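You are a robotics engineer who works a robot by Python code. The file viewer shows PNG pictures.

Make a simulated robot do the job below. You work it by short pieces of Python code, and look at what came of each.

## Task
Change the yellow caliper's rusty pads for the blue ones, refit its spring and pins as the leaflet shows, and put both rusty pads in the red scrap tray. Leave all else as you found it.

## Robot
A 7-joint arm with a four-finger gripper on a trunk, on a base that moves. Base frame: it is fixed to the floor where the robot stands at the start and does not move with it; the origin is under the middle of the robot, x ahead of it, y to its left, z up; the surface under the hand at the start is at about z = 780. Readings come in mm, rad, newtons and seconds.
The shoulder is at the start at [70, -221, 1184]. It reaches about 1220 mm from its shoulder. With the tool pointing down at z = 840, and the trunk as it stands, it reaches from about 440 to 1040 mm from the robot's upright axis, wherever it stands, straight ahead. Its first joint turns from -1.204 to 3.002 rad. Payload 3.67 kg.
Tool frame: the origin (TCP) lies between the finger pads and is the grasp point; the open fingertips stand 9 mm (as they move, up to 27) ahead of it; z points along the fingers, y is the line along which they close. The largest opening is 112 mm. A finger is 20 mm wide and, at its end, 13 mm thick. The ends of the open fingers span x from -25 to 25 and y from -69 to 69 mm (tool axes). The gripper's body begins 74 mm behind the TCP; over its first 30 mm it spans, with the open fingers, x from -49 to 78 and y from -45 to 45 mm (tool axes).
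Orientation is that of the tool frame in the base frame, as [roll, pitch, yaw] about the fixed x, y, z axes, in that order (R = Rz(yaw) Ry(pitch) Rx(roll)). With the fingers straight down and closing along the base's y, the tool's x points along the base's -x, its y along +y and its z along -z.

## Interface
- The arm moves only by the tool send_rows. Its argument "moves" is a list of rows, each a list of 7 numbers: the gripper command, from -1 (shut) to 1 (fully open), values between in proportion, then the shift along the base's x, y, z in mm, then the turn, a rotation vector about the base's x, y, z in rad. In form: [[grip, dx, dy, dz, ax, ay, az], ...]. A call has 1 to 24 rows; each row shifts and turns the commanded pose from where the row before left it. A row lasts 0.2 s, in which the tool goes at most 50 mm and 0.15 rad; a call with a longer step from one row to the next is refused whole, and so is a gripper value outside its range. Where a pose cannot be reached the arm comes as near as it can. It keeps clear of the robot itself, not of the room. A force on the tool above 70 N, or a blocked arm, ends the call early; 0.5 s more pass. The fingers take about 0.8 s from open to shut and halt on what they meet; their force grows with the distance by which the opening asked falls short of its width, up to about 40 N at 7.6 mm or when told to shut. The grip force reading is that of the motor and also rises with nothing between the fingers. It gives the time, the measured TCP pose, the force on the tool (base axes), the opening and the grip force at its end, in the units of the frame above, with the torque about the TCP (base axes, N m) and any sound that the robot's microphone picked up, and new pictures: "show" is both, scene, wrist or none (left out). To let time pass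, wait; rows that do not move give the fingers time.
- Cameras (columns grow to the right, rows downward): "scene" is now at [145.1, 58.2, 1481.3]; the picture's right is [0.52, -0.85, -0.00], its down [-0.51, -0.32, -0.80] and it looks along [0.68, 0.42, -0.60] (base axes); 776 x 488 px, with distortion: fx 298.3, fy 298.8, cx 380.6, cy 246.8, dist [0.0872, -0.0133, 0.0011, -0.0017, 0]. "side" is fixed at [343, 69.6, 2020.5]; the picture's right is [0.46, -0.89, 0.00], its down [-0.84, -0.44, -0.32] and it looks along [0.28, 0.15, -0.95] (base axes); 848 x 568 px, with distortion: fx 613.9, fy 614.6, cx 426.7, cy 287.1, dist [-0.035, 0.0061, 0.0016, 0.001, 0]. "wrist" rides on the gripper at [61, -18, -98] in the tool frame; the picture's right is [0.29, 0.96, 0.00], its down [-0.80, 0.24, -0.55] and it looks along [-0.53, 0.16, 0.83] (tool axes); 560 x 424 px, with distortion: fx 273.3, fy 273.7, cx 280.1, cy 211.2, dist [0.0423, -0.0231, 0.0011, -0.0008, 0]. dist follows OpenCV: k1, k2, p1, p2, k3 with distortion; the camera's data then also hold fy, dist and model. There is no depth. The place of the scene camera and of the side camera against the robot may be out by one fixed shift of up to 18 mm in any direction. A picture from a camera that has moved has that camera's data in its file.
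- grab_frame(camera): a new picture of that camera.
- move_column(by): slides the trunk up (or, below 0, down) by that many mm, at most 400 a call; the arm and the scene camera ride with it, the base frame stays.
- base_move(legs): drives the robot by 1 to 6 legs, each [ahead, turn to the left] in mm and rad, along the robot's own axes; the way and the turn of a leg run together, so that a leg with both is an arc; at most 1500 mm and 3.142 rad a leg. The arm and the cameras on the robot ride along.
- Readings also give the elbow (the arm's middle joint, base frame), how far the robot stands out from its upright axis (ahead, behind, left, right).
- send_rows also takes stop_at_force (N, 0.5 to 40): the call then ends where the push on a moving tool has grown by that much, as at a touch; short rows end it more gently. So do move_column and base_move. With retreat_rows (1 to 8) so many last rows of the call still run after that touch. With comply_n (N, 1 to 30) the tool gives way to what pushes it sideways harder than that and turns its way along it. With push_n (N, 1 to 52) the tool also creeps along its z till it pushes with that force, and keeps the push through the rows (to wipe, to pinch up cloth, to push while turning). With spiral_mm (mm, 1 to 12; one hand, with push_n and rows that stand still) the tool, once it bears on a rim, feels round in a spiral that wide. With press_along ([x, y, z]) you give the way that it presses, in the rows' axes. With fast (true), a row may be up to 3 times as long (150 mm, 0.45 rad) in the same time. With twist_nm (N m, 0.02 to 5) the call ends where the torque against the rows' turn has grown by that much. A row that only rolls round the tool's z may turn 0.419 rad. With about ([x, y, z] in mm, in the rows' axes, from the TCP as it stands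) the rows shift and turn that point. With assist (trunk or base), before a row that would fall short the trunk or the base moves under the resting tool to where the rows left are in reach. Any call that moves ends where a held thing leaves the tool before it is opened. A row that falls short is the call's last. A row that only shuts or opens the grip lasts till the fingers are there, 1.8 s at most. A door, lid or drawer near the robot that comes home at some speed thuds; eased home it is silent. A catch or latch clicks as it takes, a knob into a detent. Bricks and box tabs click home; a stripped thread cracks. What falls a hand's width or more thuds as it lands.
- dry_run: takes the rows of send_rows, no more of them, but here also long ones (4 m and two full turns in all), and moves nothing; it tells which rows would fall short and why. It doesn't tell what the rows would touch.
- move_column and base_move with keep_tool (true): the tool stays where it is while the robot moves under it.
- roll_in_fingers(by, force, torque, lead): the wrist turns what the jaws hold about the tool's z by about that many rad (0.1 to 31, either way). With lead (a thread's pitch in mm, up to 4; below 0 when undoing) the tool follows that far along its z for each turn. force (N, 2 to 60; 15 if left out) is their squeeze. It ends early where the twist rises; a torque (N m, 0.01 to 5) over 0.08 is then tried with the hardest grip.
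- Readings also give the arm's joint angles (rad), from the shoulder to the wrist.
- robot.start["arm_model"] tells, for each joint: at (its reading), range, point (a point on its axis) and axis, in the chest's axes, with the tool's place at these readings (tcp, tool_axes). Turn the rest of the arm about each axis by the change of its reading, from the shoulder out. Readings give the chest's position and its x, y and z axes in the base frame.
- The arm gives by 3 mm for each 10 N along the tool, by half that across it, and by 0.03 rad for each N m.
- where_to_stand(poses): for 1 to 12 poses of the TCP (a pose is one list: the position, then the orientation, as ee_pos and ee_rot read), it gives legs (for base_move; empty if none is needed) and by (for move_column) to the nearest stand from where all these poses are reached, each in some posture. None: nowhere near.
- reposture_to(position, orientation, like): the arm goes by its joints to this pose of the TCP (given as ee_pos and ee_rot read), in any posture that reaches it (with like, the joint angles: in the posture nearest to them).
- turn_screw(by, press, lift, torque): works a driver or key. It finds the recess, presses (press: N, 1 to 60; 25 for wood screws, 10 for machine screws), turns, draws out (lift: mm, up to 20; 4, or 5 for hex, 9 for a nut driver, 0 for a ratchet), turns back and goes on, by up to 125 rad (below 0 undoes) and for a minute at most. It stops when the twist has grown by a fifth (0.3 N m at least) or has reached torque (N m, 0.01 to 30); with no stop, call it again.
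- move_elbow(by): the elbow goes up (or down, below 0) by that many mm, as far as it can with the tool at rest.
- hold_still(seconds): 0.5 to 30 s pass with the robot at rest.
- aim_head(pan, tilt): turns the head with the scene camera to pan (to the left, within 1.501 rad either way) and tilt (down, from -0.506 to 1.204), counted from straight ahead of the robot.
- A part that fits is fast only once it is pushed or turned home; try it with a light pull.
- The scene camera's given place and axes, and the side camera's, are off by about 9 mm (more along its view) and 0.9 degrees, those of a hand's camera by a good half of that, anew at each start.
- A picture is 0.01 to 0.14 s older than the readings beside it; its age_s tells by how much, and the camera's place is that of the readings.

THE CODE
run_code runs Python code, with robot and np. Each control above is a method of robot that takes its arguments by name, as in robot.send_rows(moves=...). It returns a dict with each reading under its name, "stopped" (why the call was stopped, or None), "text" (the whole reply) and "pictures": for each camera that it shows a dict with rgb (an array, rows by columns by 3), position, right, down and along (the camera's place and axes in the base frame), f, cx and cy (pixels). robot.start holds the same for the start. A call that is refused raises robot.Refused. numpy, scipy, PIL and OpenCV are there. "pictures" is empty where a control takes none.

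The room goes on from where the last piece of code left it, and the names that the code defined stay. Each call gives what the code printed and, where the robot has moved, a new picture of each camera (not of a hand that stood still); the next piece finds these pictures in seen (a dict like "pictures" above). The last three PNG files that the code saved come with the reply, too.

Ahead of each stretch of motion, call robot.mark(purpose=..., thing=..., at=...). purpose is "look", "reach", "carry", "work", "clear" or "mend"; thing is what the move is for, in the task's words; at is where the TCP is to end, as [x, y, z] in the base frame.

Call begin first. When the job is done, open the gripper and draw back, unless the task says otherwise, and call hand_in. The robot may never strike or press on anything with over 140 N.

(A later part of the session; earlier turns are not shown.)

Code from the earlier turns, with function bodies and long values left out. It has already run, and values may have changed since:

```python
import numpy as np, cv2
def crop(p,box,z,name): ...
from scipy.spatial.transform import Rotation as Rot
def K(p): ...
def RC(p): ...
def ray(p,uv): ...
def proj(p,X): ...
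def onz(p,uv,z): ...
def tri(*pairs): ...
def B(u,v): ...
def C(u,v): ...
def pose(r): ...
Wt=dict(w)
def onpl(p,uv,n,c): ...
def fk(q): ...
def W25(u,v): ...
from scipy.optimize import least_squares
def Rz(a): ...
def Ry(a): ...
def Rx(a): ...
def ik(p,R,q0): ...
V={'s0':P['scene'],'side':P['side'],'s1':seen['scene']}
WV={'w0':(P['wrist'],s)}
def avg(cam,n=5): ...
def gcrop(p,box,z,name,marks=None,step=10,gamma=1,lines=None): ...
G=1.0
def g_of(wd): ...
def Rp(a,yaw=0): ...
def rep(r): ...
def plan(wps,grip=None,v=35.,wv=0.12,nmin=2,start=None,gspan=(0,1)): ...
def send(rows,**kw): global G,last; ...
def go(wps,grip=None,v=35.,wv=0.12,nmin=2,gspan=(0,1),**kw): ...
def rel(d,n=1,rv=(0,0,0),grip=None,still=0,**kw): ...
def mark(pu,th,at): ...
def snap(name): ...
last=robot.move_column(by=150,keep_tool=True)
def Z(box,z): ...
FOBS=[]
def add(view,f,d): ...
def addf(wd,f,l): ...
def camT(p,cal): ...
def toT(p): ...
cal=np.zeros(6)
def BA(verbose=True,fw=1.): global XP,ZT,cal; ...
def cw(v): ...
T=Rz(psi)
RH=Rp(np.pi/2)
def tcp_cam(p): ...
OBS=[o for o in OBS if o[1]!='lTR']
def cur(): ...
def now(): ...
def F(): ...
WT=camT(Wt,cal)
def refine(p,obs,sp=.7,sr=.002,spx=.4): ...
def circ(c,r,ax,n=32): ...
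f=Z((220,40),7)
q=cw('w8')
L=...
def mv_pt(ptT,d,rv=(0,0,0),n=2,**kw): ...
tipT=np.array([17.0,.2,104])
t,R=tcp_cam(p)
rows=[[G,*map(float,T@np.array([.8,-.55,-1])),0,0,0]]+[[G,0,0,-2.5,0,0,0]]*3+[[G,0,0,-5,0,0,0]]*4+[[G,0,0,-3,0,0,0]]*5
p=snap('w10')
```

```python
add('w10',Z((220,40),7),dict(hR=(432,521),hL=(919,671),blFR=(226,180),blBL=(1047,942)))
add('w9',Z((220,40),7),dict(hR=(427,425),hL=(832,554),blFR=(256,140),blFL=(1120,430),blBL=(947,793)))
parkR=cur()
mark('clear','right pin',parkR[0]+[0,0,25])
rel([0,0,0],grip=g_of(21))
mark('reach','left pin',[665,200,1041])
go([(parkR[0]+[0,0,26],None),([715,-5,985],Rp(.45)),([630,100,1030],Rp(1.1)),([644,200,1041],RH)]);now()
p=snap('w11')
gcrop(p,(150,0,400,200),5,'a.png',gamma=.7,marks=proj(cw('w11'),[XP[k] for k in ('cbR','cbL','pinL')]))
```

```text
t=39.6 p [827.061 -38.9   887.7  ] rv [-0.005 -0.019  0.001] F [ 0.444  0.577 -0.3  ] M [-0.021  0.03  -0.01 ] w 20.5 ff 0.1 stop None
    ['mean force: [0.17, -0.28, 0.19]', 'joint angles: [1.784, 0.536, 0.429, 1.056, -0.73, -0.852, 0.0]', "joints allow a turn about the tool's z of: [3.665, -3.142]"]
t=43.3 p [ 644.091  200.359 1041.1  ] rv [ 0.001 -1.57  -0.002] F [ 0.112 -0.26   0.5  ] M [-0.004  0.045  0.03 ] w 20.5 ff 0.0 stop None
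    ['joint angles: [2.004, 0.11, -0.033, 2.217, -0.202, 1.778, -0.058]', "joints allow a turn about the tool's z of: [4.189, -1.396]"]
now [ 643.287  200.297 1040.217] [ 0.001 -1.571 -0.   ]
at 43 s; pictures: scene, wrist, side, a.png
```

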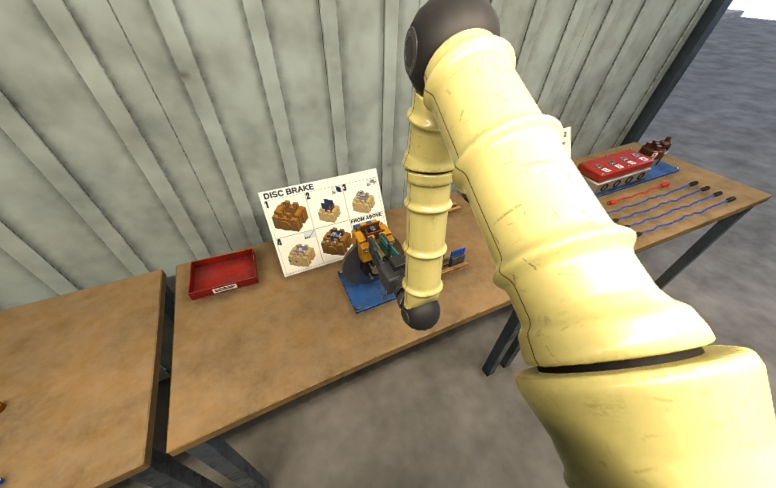

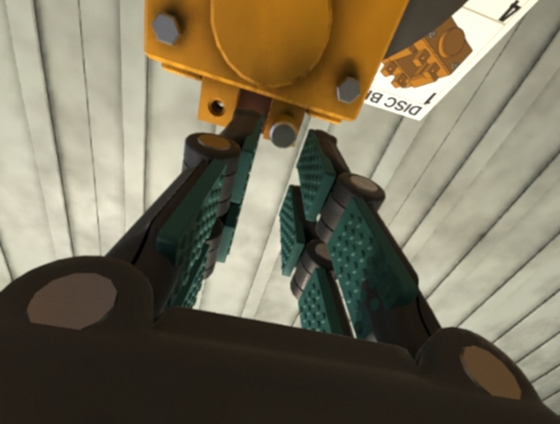

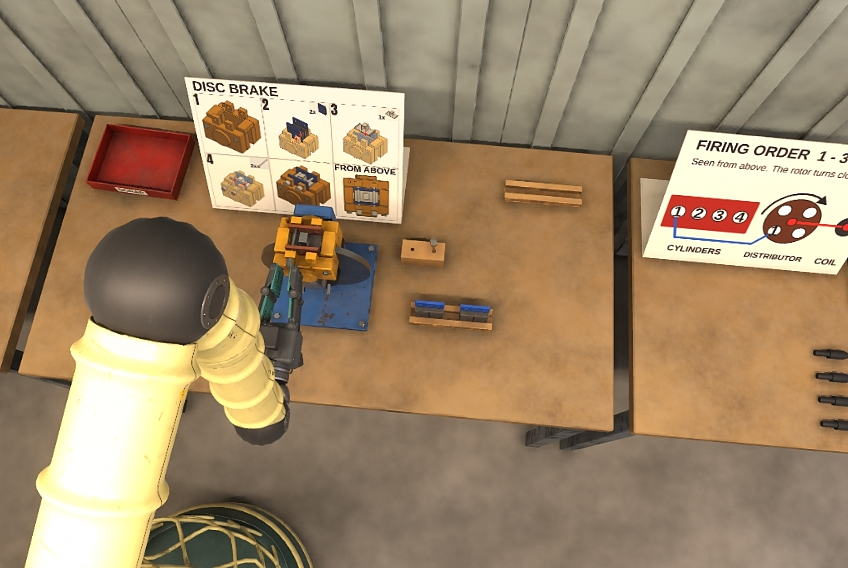

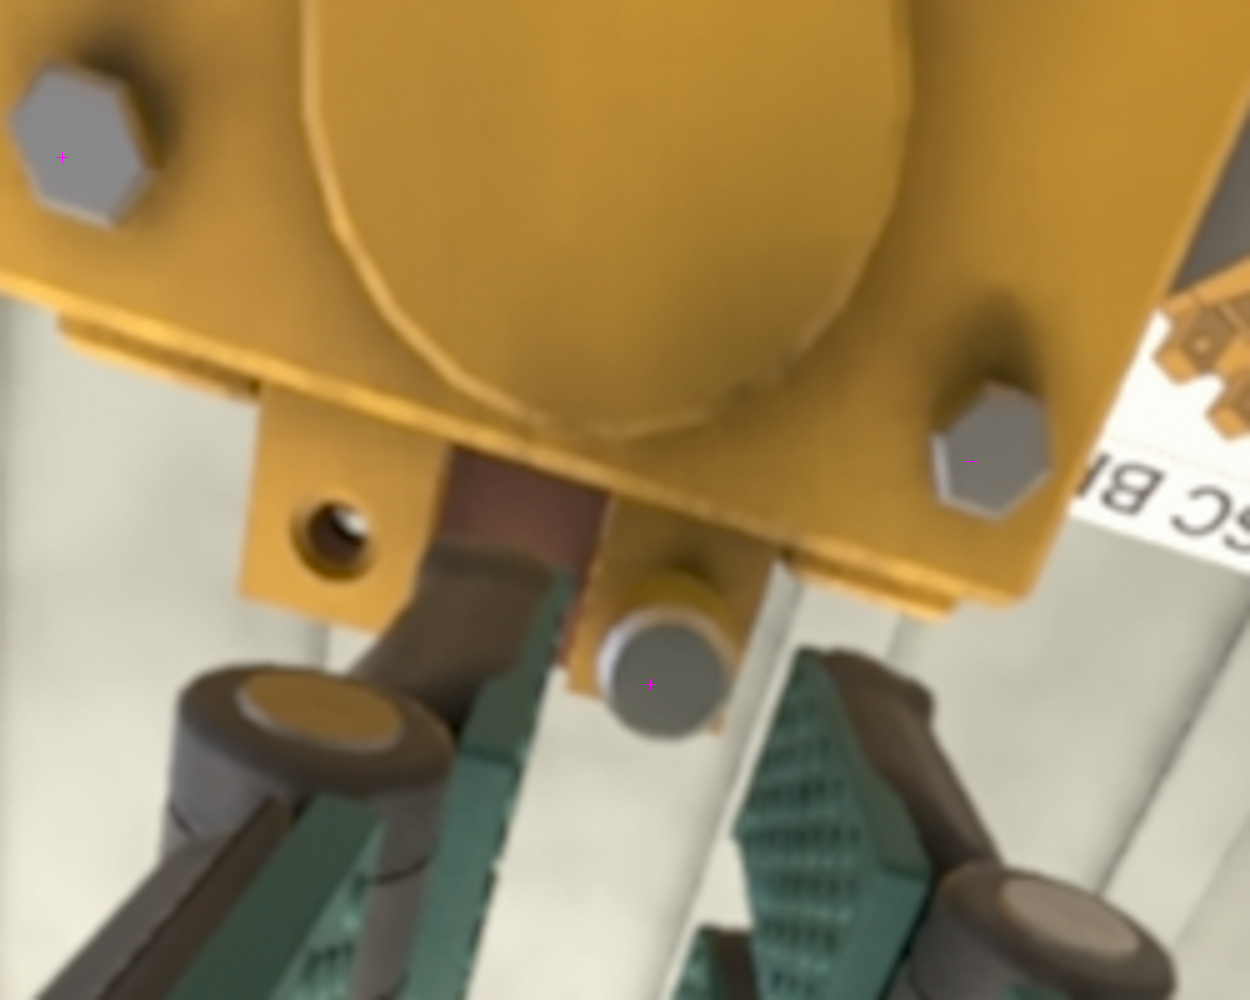

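```python
f=Z((150,0),5)
add('w11',f,dict(cbR=(80,143),cbL=(998,449),pinL=(667,680),holeR=(336,538),eRfo=(239,595),eLfi=(567,688),eLfo=(718,734)))
f=Z((220,40),8); add('w7',f,dict(cbR=(337,63),pinL=(876,612),eRfo=(388,520),eLfi=(738,634),holeR=(500,465)))
from scipy.sparse import lil_matrix
def camAt(t,R,W=None):
    W=WT if W is None else W; q=dict(W); q['position']=t+R@W['position']
    for k in('right','down','along'): q[k]=R@W[k]
    return q
def prior(v):
    pp,rr=WV[v]; t,R=pose(rr); t2,R2=tcp_cam(pp)
    return .7*(T.T@t)+.3*t2,Rot.from_matrix([T.T@R,R2]).mean().as_matrix()
def fproj(p,X):
    c=(np.atleast_2d(X)-p['position'])@RC(p).T;x=c[:,0]/c[:,2];y=c[:,1]/c[:,2];r2=x*x+y*y;k1,k2,p1,p2,_=p['dist'];a=1+k1*r2+k2*r2*r2
    return np.c_[p['f']*(x*a+2*p1*x*y+p2*(r2+2*x*x))+p['cx'],p['fy']*(y*a+p1*(r2+2*y*y)+2*p2*x*y)+p['cy']]
SAMEZ=[['eRfo','eRfi','eRbo','eRbi','eLfo','eLfi','eLbo','eLbi','rRfo','rRfi','rRbo','rRbi','rLfo','rLfi','rLbo','rLbi'],['cbR','cbL'],['pinR','pinL','holeR','holeL'],['hR','hL','blFR','blFL','blBR','blBL'],['bLL','bLR','bRL','bRR']]
OBS=[o for o in OBS if not(o[0]=='w2' and o[1] in('rRfo','rRfi','rLfo','rLfi'))]
VP={}
def BA2(show=()):
    global cal,XP,ZT,WT
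    names=sorted({k for v,k,_ in OBS if sum(o[1]==k for o in OBS)>1}); ws=sorted({o[0] for o in FOBS})
    ob=[o for o in OBS if o[1] in names]; views=sorted({o[0] for o in ob}); pr={v:prior(v) for v in views}
    X0=[tri(*[(camAt(*pr[v]),uv) for v,k,uv in OBS if k==n])[0] for n in names]
    idx={v:([names.index(o[1]) for o in ob if o[0]==v],np.array([o[2] for o in ob if o[0]==v])) for v in views}
    a=9+len(ws);b=a+6*len(views); sz=[[names.index(k) for k in g if k in names] for g in SAMEZ]
    def vp(x,i): d=x[a+6*i:a+6*i+6];t,R=pr[views[i]];return t+d[:3],Rot.from_rotvec(d[3:]).as_matrix()@R
    def f(x):
        c=x[:6];zt=x[9:a];X=x[b:].reshape(-1,3);r=[];W=camT(Wt,c)
        for i,v in enumerate(views): r.append((fproj(camAt(*vp(x,i),W),X[idx[v][0]])-idx[v][1]).ravel()/.35)
        Fp=[[np.sign(o[1])*((25-x[6]) if abs(o[1])>20 else 5+x[7]),o[2]*(o[0]/2+x[8]),zt[ws.index(o[0])]] for o in FOBS]
        r.append((fproj(W,Fp)-np.array([o[3] for o in FOBS])).ravel()/.6)
        r.append(np.r_[c[:3]/8,c[3:]/.02,x[6:9]/.7,(zt[-1]-9)/.5])
        r.append((x[a:b].reshape(-1,6)/[.5,.5,.5,.0015,.0015,.0015]).ravel())
        for g in sz: r.append((X[g,2]-X[g,2].mean())/.1)
        return np.concatenate(r)
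    rs=least_squares(f,np.r_[cal,0,0,0,[ZT.get(w_,26) for w_ in ws],np.zeros(6*len(views)),np.ravel(X0)],loss='soft_l1',f_scale=2,x_scale='jac',max_nfev=30)
    x=rs.x;cal=x[:6];WT=camT(Wt,cal);XP.update(dict(zip(names,x[b:].reshape(-1,3))));ZT=dict(zip(ws,x[9:a]))
    for i,v in enumerate(views): VP[v]=vp(x,i)
    print('cal',cal[:3],np.degrees(cal[3:]),x[6:a],'rms',np.sqrt(np.mean(rs.fun**2)))
    for n in show: print(n,XP[n])
    return x[a:b].reshape(-1,6),views
def cw(v): return camAt(*(VP[v] if v in VP else prior(v)))
d,vs=BA2([k for k in XP if k[0] in 'ecphk' or k[:1]=='r' and k[2]=='b']+['holeR'])
for v,dd in zip(vs,d): print(v,dd,VP[v][0],T.T@np.array(WV[v][1]['ee_pos']))
```

```text
cal [3.945 4.003 0.82 ] [ 0.374  0.03  -0.165] [ 0.137  0.36   0.498 26.225 25.417 22.594  8.594] rms 0.6428512550238995
cbL [681.614 223.489 997.317]
cbR [681.14  141.495 997.492]
eLbi [ 705.529  191.645 1034.555]
eLbo [ 705.52   209.813 1034.548]
eLfi [ 693.382  191.528 1034.467]
eLfo [ 693.199  209.314 1034.532]
eRbi [ 705.732  174.108 1034.561]
eRbo [ 705.569  155.583 1034.571]
eRfi [ 693.263  173.806 1034.583]
eRfo [ 693.487  155.52  1034.544]
hL [811.019   5.493 819.077]
hR [810.885 -39.442 819.076]
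kbL [ 740.405  189.845 1036.848]
kbR [ 740.512  175.547 1036.701]
kfL [ 720.604  189.628 1038.196]
kfR [ 720.436  175.651 1038.879]
pinL [ 679.877  200.395 1025.652]
pinR [ 679.725  164.264 1025.742]
rLbi [ 768.991  191.549 1034.534]
rLbo [ 769.274  209.649 1034.529]
rRbi [ 769.045  173.734 1034.535]
rRbo [ 768.885  155.597 1034.538]
holeR [ 693.199  164.47  1025.75 ]
w0 [-0.007  0.034  0.039  0.    -0.    -0.   ] [ 572.072 -460.264 1253.292] [ 572.297 -460.415 1253.2  ]
w1 [ 0.075 -0.087 -0.233 -0.    -0.    -0.   ] [ 637.549  229.903 1253.837] [ 637.469  230.085 1254.2  ]
w10 [ 0.291  0.682 -0.039  0.    -0.     0.   ] [827.082 -39.162 887.826] [826.451 -39.627 887.8  ]
w11 [-0.367 -1.105  0.205  0.    -0.    -0.   ] [ 643.242  199.217 1040.775] [ 644.091  200.359 1041.1  ]
w2 [ 0.045  0.545  0.606  0.001 -0.    -0.001] [ 656.025  202.258 1131.556] [ 655.879  201.608 1130.9  ]
w3 [ 0.185  0.094  0.199  0.001  0.    -0.   ] [ 640.07   177.246 1078.037] [ 639.864  177.188 1077.7  ]
w4 [ 0.161  0.048 -0.177  0.001  0.     0.   ] [ 640.227  164.638 1042.101] [ 640.317  164.748 1042.3  ]
w7 [-0.072  0.069 -0.474  0.     0.     0.   ] [ 568.458  163.24  1040.225] [ 568.032  162.823 1041.2  ]
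w8 [-0.228  0.097 -0.337 -0.     0.     0.   ] [827.892 -40.636 936.889] [828.256 -40.772 937.3  ]
w9 [-0.095 -0.669  0.241 -0.     0.     0.   ] [825.591 -38.984 927.147] [825.295 -38.201 927.1  ]
at 43 s; pictures: none, as the robot has not moved
```

```python
uf=693.3
rel([22,1.2,.2],4,stop_at_force=8)
rel([0,0,0],grip=-1,still=1); gL=now()
if abs(last['width']-14.1)<1 and np.linalg.norm(F())<5:
    mark('work','left pin',[575,200.4,1041])
    for d in (18,36,36):
        f=F(); c=np.clip(np.where(abs(f[1:])>2,f[1:]*.1,0),-.6,.6)
        rel([-d,c[0],c[1]],int(d/4.5),stop_at_force=30); now()
        if last['stopped']: break
p=snap('w12')
gcrop(p,(190,30,350,190),7,'a.png',gamma=.7)
V['side12']=avg('side');gcrop(V['side12'],(250,200,370,320),8,'b.png')
```

```text
t=44.6 p [ 666.984  201.405 1040.4  ] rv [ 0.003 -1.571  0.002] F [-0.109 -0.817  0.5  ] M [ 0.032 -0.002 -0.01 ] w 20.5 ff 0.0 stop None
    ['joint angles: [2.007, 0.106, -0.021, 2.175, -0.192, 1.733, -0.054]', "joints allow a turn about the tool's z of: [4.189, -1.222]"]
t=45.4 p [ 666.132  200.882 1040.2  ] rv [ 0.002 -1.572 -0.001] F [ 0.716 -3.08   0.3  ] M [-0.069 -0.037 -0.06 ] w 14.0 ff 39.7 stop None
    ['mean force: [0.89, -1.87, 0.41]', 'joint angles: [2.007, 0.106, -0.021, 2.175, -0.19, 1.735, -0.056]', "joints allow a turn about the tool's z of: [4.189, -1.222]"]
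now [ 666.223  201.117 1039.444] [ 0.001 -1.571 -0.001]
t=46.6 p [ 652.111  201.056 1041.   ] rv [ 0.001 -1.576 -0.001] F [ 7.822 -1.161  0.1  ] M [-0.031 -0.106 -0.07 ] w 14.0 ff 40.1 stop None
    ['joint angles: [2.002, 0.11, -0.026, 2.201, -0.197, 1.77, -0.059]', "joints allow a turn about the tool's z of: [4.189, -1.396]"]
now [ 651.748  200.551 1040.139] [ 0.001 -1.577 -0.002]
t=48.6 p [ 612.468  200.081 1040.5  ] rv [ 0.004 -1.57  -0.   ] F [ 0.649  0.281 -0.3  ] M [-0.022  0.052  0.   ] w 14.0 ff 39.5 stop None
    ['joint angles: [1.993, 0.115, -0.042, 2.274, -0.215, 1.847, -0.068]', "joints allow a turn about the tool's z of: [4.189, -1.396]", 'heard: pop']
now [ 612.419  200.282 1040.135] [ 0.004 -1.57   0.   ]
t=50.5 p [ 575.326  200.805 1041.   ] rv [ 0.005 -1.569 -0.   ] F [ 0.409 -0.054 -0.4  ] M [-0.002  0.022  0.   ] w 14.0 ff 39.5 stop None
    ['joint angles: [1.972, 0.122, -0.056, 2.339, -0.232, 1.932, -0.079]', "joints allow a turn about the tool's z of: [4.189, -1.396]"]
now [ 574.663  200.801 1040.242] [ 0.003 -1.569 -0.001]
at 51 s; pictures: scene, wrist, side, a.png, b.png
```

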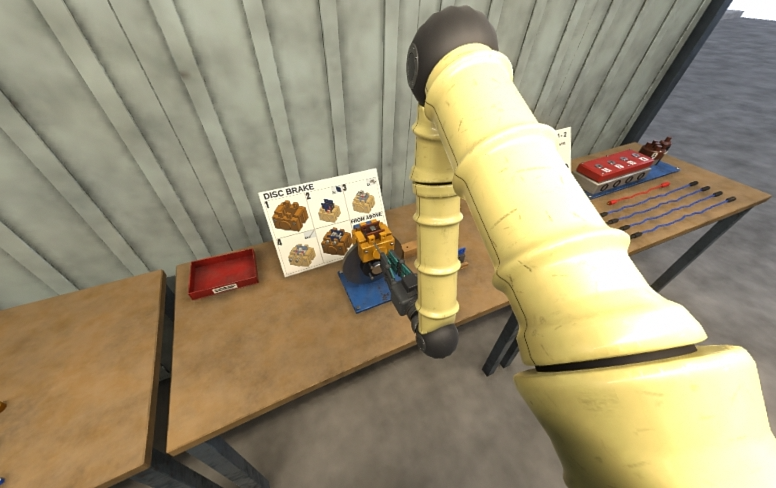

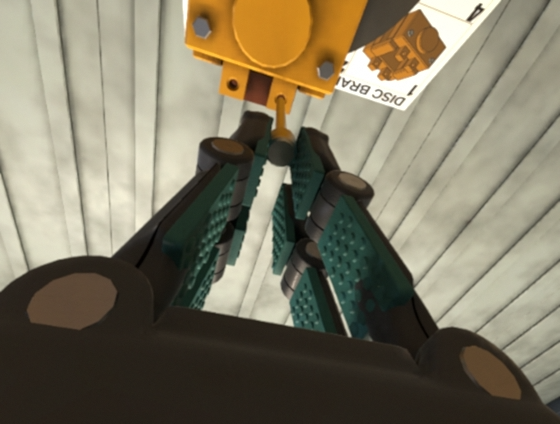

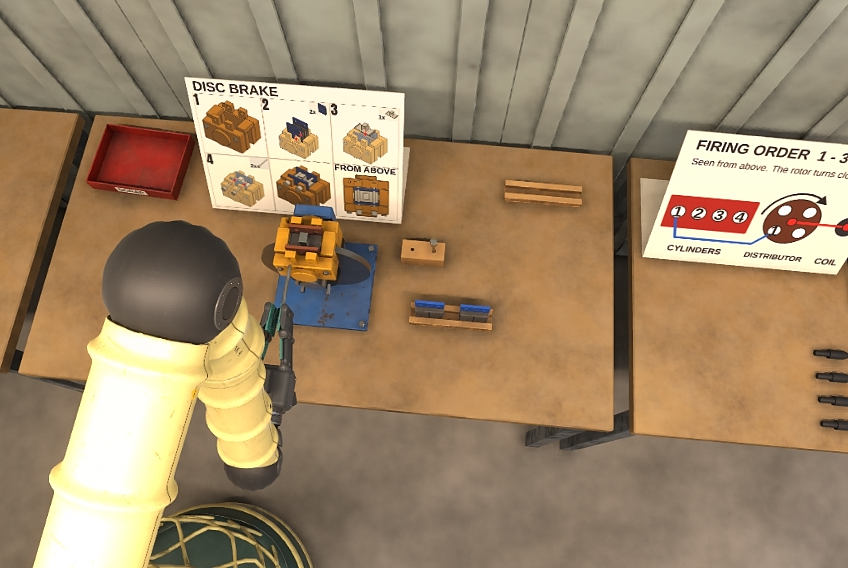

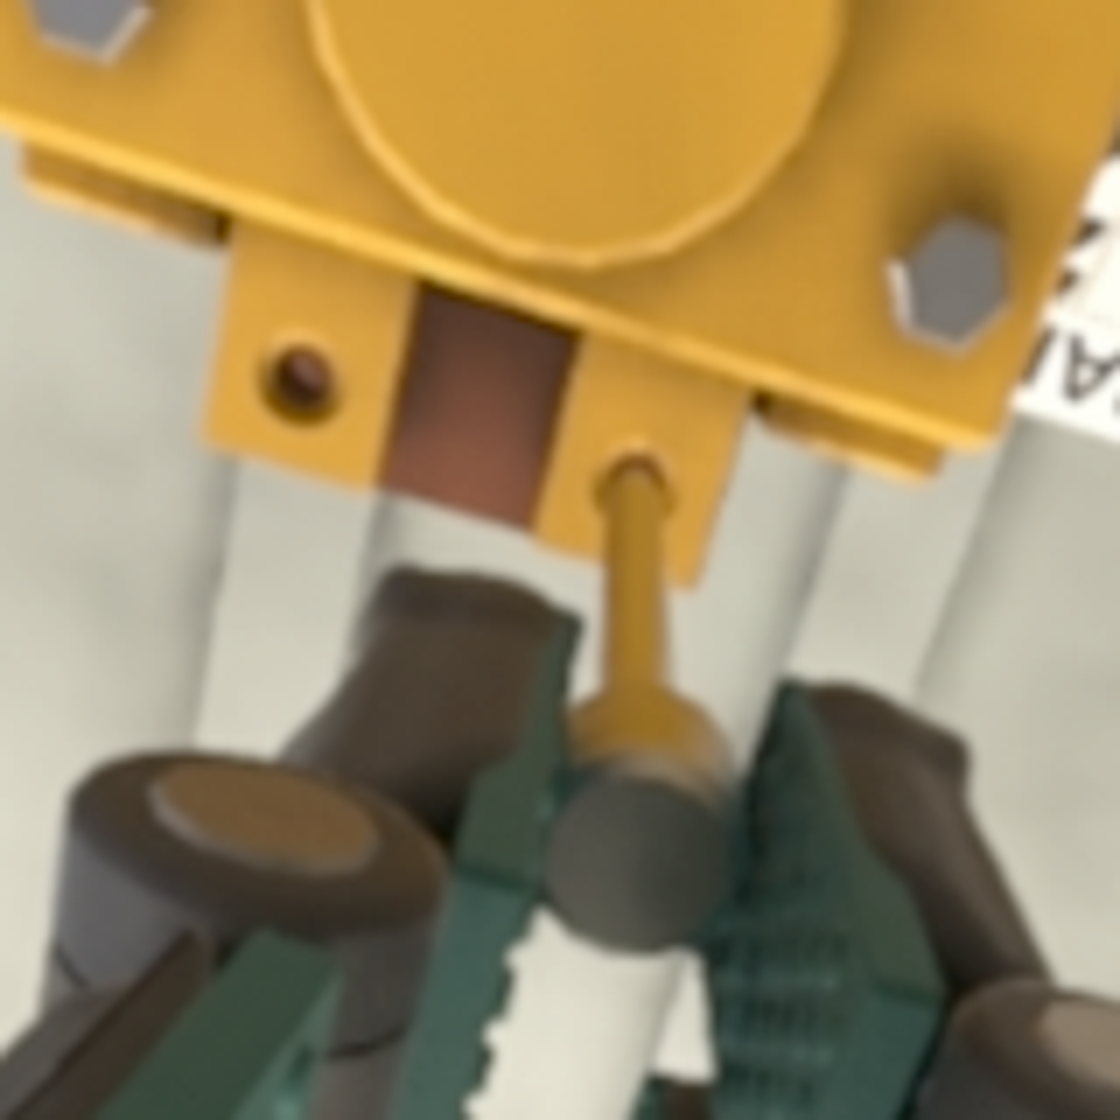

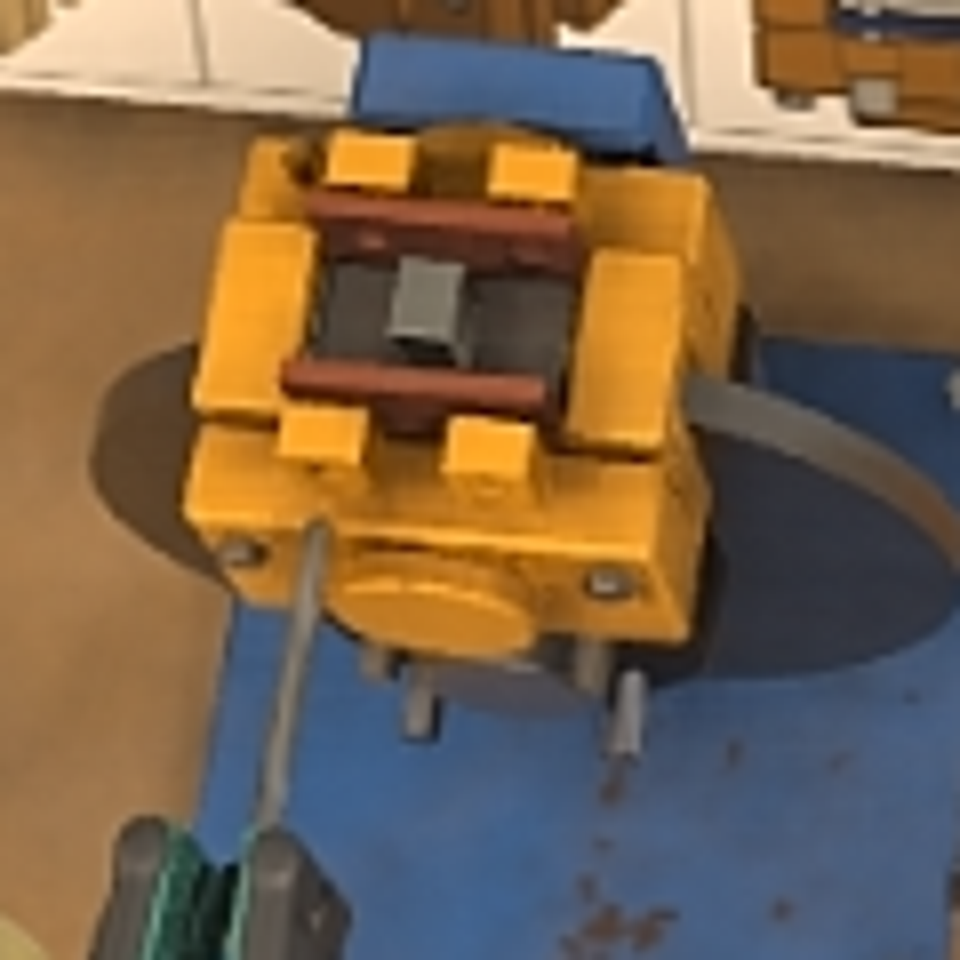

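```python
f=Z((190,30),7)
add('w12',f,dict(cbL=(956,281),holeR=(301,380),holeL=(635,492),eRfo=(202,441),eRfi=(377,493),eLfi=(529,541),eLfo=(694,592)))
hd=onz(WT,f(637,864),13.3);tipT=onz(WT,f(636,503),103);print(hd,tipT)
ax=(tipT-hd)/np.linalg.norm(tipT-hd)
Rt=Rp(ax[0]*.8);tgt=XP['hL']+[0,0,7]-Rt@tipT;print(ax,tgt)
mark('carry','left pin',tgt-[0,0,42])
go([([578,120,1048],Rp(1.42)),([612,48,1036],Rp(1.05)),([725,5,995],Rp(.45)),(tgt+[-6,0,16],Rp(.05)),(tgt,Rt)]);now()
p=snap('w13')
gcrop(p,(170,30,350,180),7,'a.png',gamma=.8)
gcrop(p,(265,83,300,118),30,'b.png')
```

```text
[14.738 -0.177 13.3  ] [ 16.218  -0.422 103.   ]
[ 0.017 -0.003  1.   ] [825.876   5.915 929.283]
t=54.9 p [827.203   5.463 931.   ] rv [-0.001 -0.021  0.002] F [-0.651  0.258 -0.1  ] M [-0.011 -0.028 -0.02 ] w 14.0 ff 39.9 stop None
    ['joint angles: [1.841, 0.565, 0.527, 1.159, -0.874, -0.897, 0.14]', "joints allow a turn about the tool's z of: [3.84, -3.142]"]
now [827.062   5.577 930.753] [-0.001 -0.021  0.001]
at 55 s; pictures: scene, wrist, side, a.png, b.png
```

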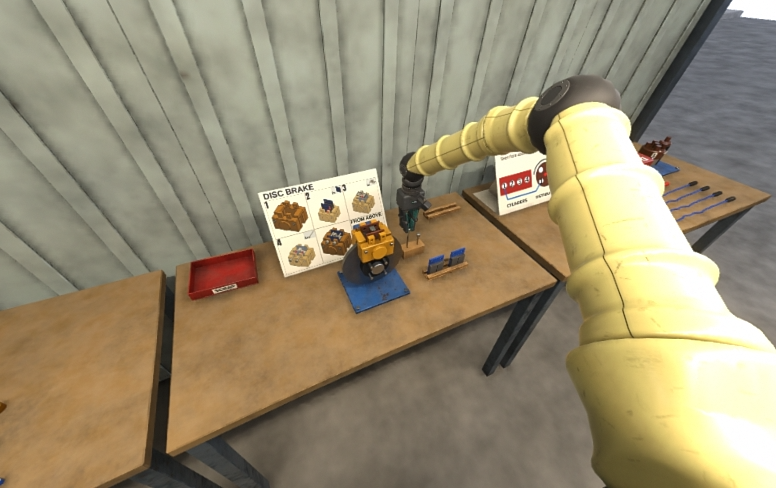

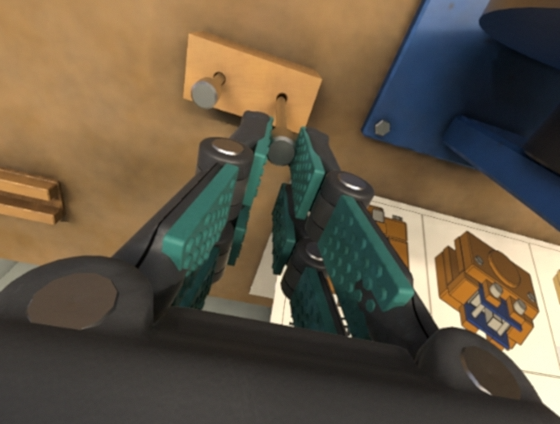

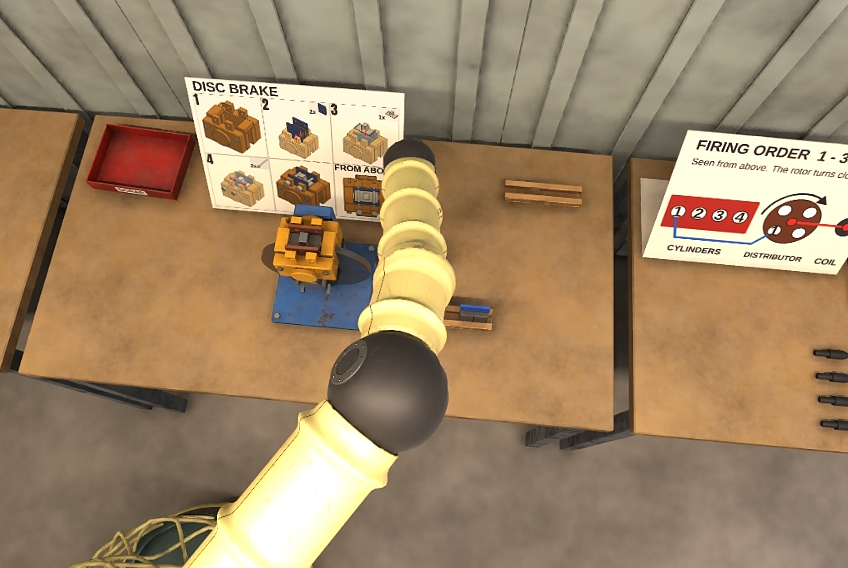

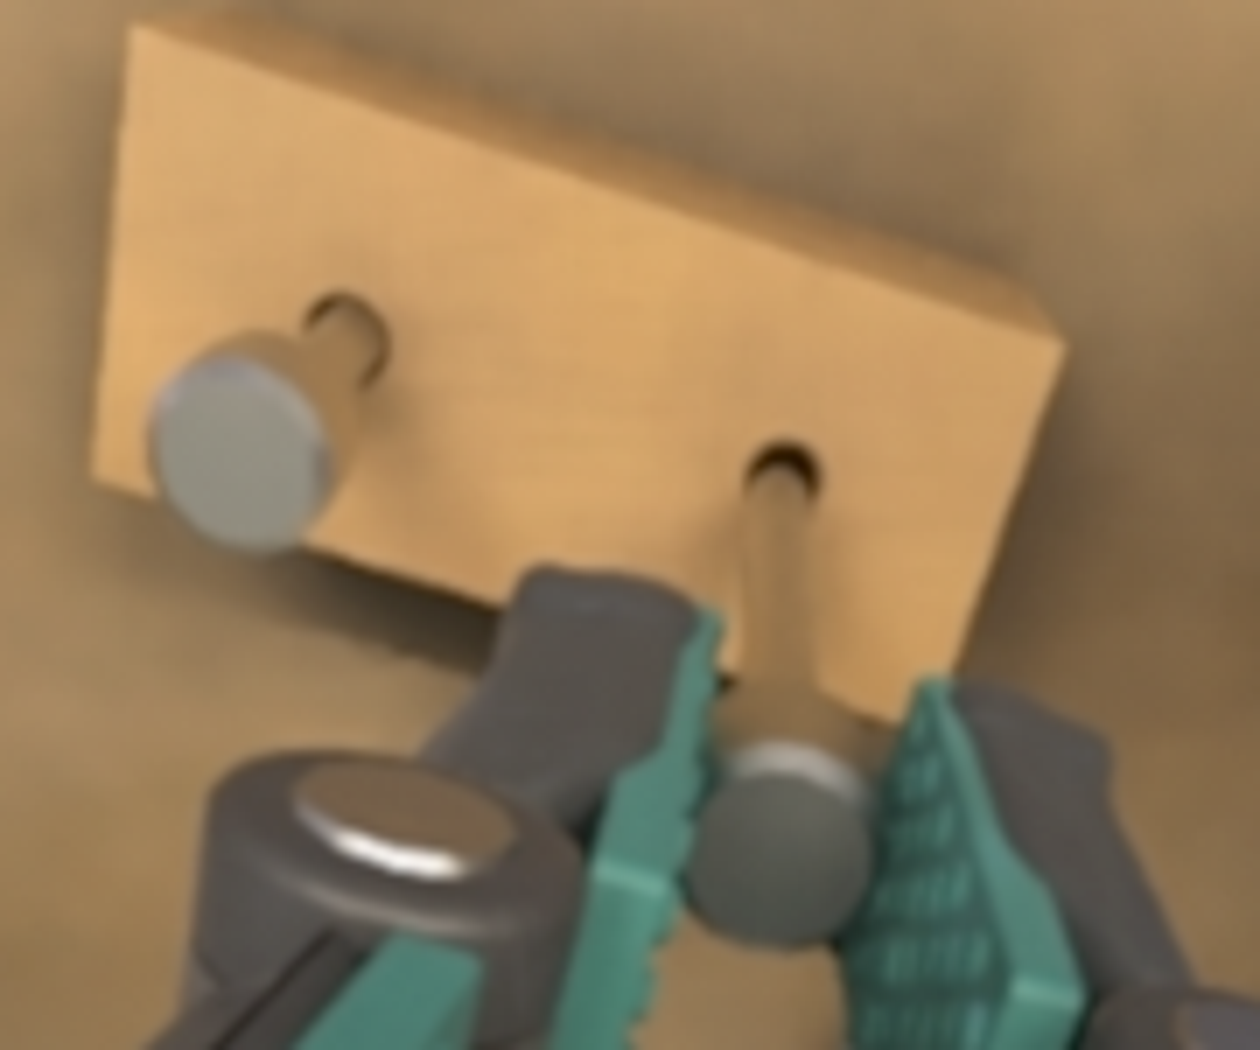

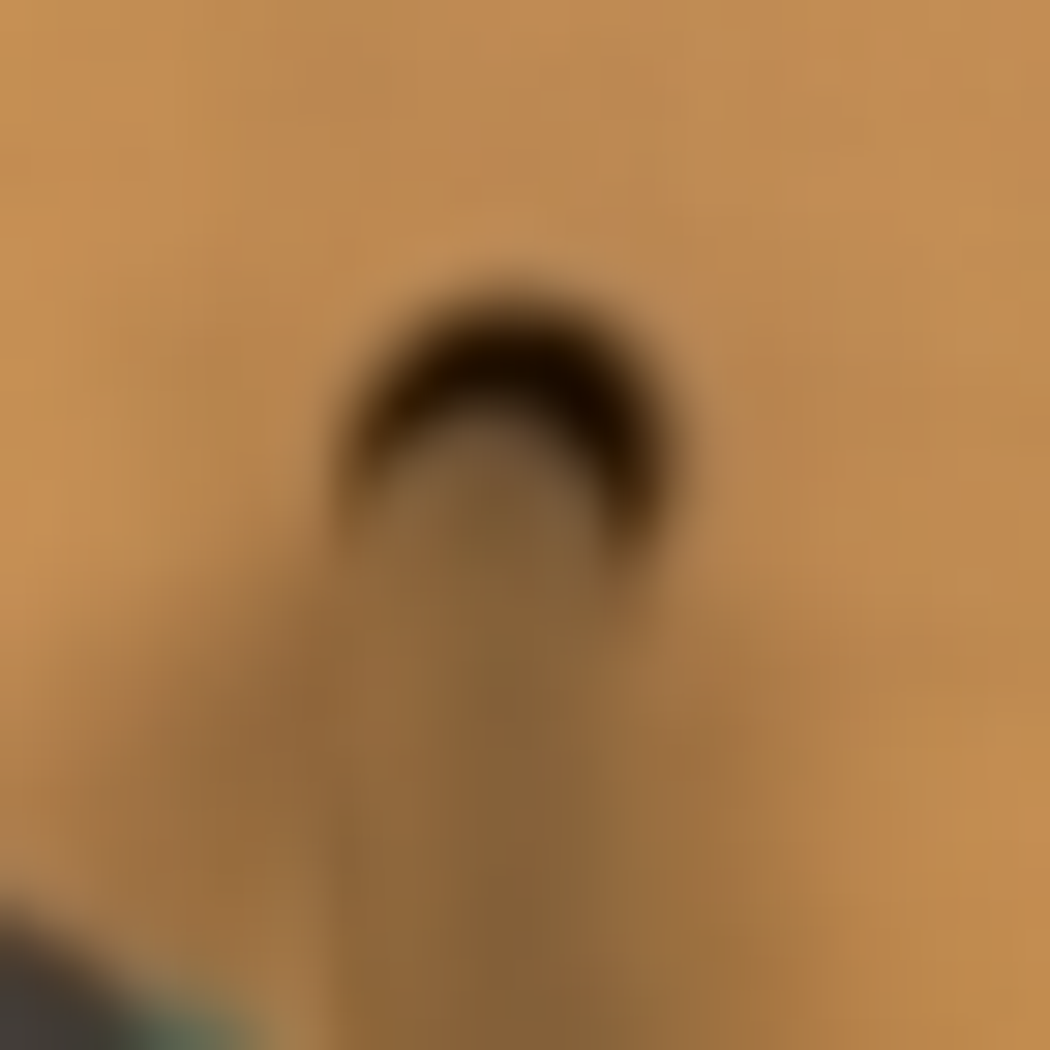

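```python
f=Z((170,30),7)
add('w13',f,dict(hR=(346,338),hL=(783,481),blFR=(131,23),blFL=(1068,345),blBR=(91,477),headR=(243,458)))
rows=[[G,*map(float,T@np.array([0,.5,-3])),0,0,0]]+[[G,0,0,-3,0,0,0]]*3+[[G,0,0,-5,0,0,0]]*5+[[G,0,0,-2.5,0,0,0]]*4
send(rows,stop_at_force=3);parkL=now()
p=snap('w14')
if parkL[0][2]<891:
    mark('clear','left pin',parkL[0]+[0,0,25]); rel([0,0,0],grip=g_of(21))
gcrop(p,(130,30,350,200),6,'a.png',gamma=.8)
f1=Z((170,35),7);f2=Z((175,10),7);f3=Z((195,25),6)
add('w1',f1,dict(oFfR=(226,757),oFbR=(223,783),oFfL=(557,817),oFbL=(553,843),oBfR=(216,960),oBbR=(214,983),oBfL=(529,1016),oBbL=(526,1038)))
add('w2',f2,dict(oFfR=(222,772),oFbR=(221,806),oFfL=(738,926),oFbL=(728,958),oBfR=(202,1026),oBbR=(200,1050),oBfL=(656,1152),oBbL=(648,1175)))
add('w3',f3,dict(oFfR=(238,693),oFbR=(238,708),oFfL=(720,829),oFbL=(708,840),oBbR=(227,792),oBbL=(632,897)))
d,vs=BA2([k for v,k,_ in OBS if k[0]=='o' and v=='w1']+['kfR','kfL','kbR','kbL','holeR','holeL','eRfo','eRbo','rRbo','eLbo'])
gcrop(V['side12'],(335,100,405,170),16,'b.png')
gcrop(WV['w4'][0],(195,8,230,38),25,'c.png',gamma=1.5)
```

```text
t=56.1 p [826.831   5.61  924.8  ] rv [ 0.005 -0.014  0.003] F [-0.337  0.779 -0.9  ] M [ 0.019 -0.007  0.01 ] w 14.0 ff 40.3 stop stopped in row 4: the force on the tool changed by as much as was asked; the commanded pose now lies on the row's line, as far along as the tool got
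    ['joint angles: [1.833, 0.562, 0.527, 1.148, -0.866, -0.902, 0.131]', "joints allow a turn about the tool's z of: [3.84, -3.142]", "stopped in row 4: the force on the tool changed by as much as was asked; the commanded pose now lies on the row's line, as far along as the tool got"]
now [827.095   5.56  925.071] [ 0.004 -0.013  0.002]
cal [3.996 3.869 0.961] [ 0.389  0.05  -0.152] [ 0.134  0.361  0.495 26.396 25.59  22.77   8.754] rms 0.7134740548032031
oFfR [ 709.973  154.429 1037.167]
oFbR [ 714.355  154.593 1037.482]
oFfL [ 709.177  211.293 1037.112]
oFbL [ 713.861  211.423 1037.366]
oBfR [ 747.691  154.625 1038.663]
oBbR [ 753.044  154.444 1037.667]
oBfL [ 746.993  211.408 1039.159]
oBbL [ 753.301  212.081 1036.899]
kfR [ 720.572  175.784 1038.549]
kfL [ 720.75   189.765 1037.836]
kbR [ 740.495  175.627 1036.615]
kbL [ 740.369  189.914 1036.775]
holeR [ 693.089  164.522 1025.705]
Traceback (most recent call last):
  File "code28", line 14, in <module>
    d,vs=BA2([k for v,k,_ in OBS if k[0]=='o' and v=='w1']+['kfR','kfL','kbR','kbL','holeR','holeL','eRfo','eRbo','rRbo','eLbo'])
         ~~~^^^^^^^^^^^^^^^^^^^^^^^^^^^^^^^^^^^^^^^^^^^^^^^^^^^^^^^^^^^^^^^^^^^^^^^^^^^^^^^^^^^^^^^^^^^^^^^^^^^^^^^^^^^^^^^^^^^^^
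  File "code25", line 40, in BA2
    for n in show: print(n,XP[n])
                           ~~^^^
KeyError: 'holeL'
at 56 s; pictures: scene, wrist, side, a.png
```

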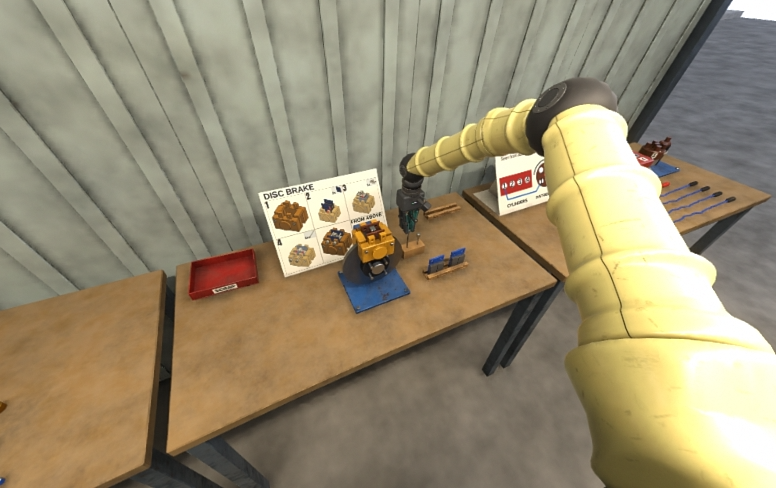

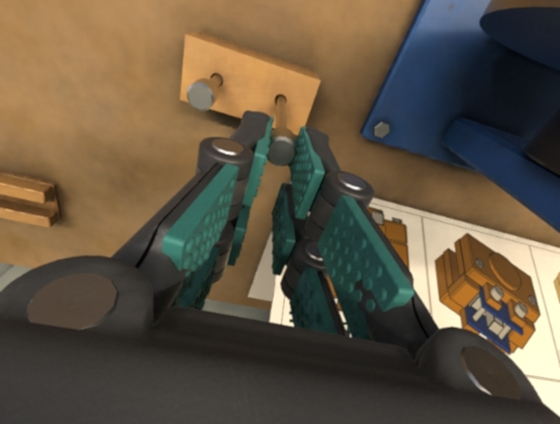

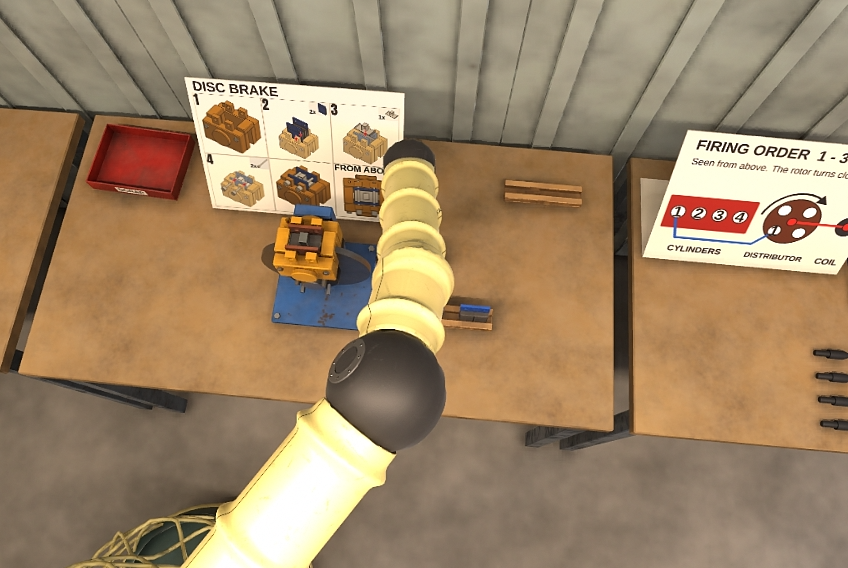

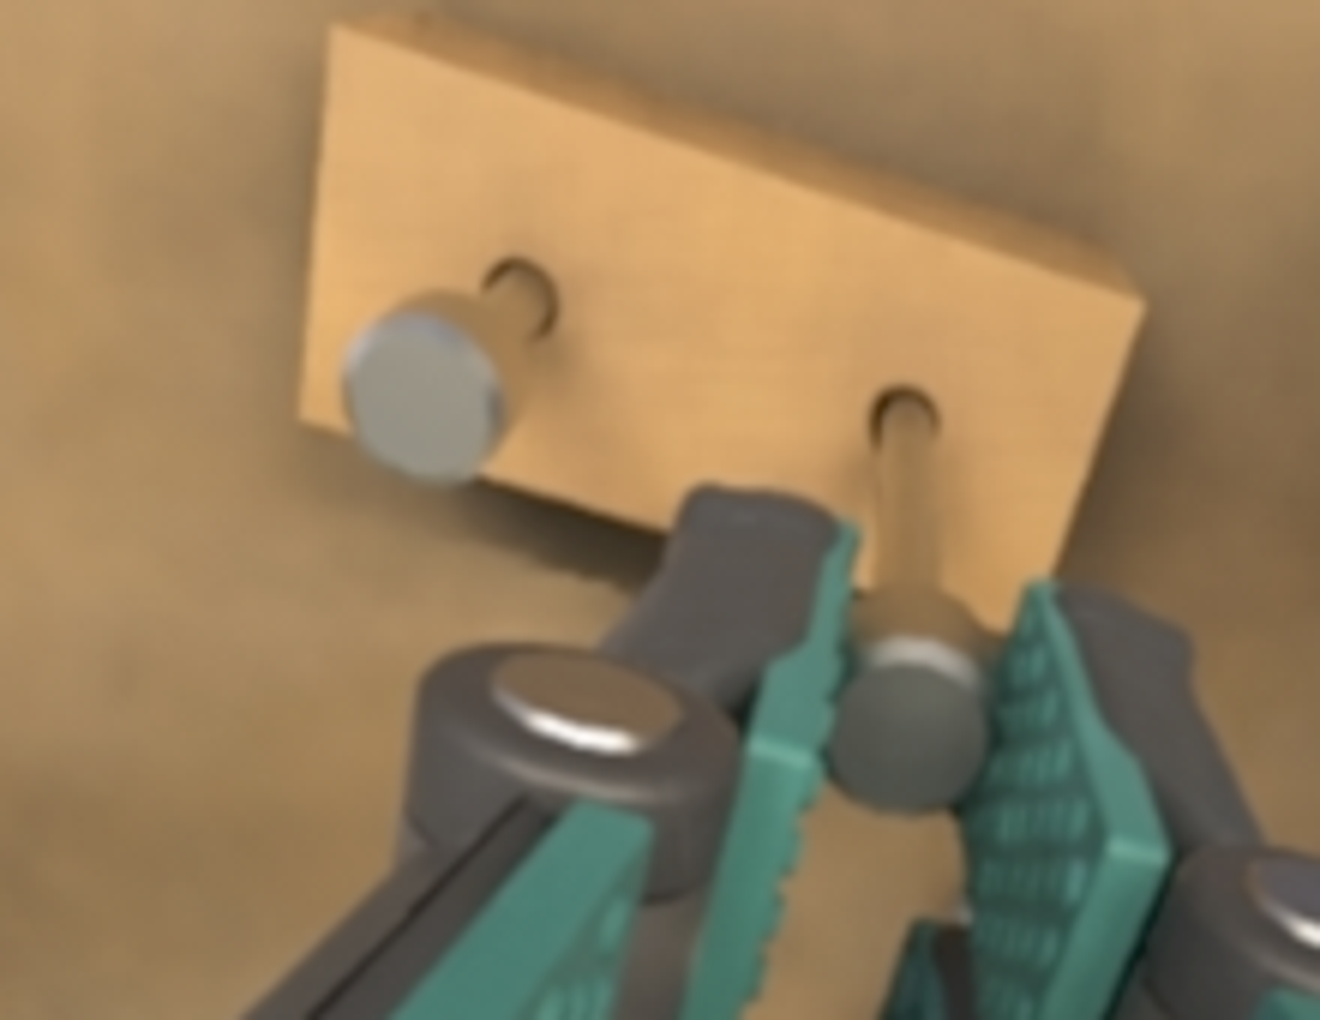

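```python
gcrop(p,(265,83,300,118),30,'b.png')
gcrop(V['side12'],(335,100,405,170),16,'a.png')
gcrop(WV['w4'][0],(195,8,230,38),25,'c.png',gamma=1.5)
f=Z((130,30),6)
q,t,R=refine(p,[('hR',f(520,298)),('hL',f(905,420)),('blFR',f(330,22)),('blFL',f(1147,303)),('blBR',f(299,418))])
print(t+R@tipT,XP['hL'])
```

```text
refine [ 0.539 -0.165 -0.385 -0.    -0.001 -0.   ] res [ 0.1 -0.6 -0.4 -0.2  0.3  0.2  0.5  0.  -0.4  0.5] tcp [826.803   6.004 925.539]
[811.862   5.951 822.345] [811.388   5.5   818.91 ]
at 56 s; pictures: b.png, a.png, c.png
```

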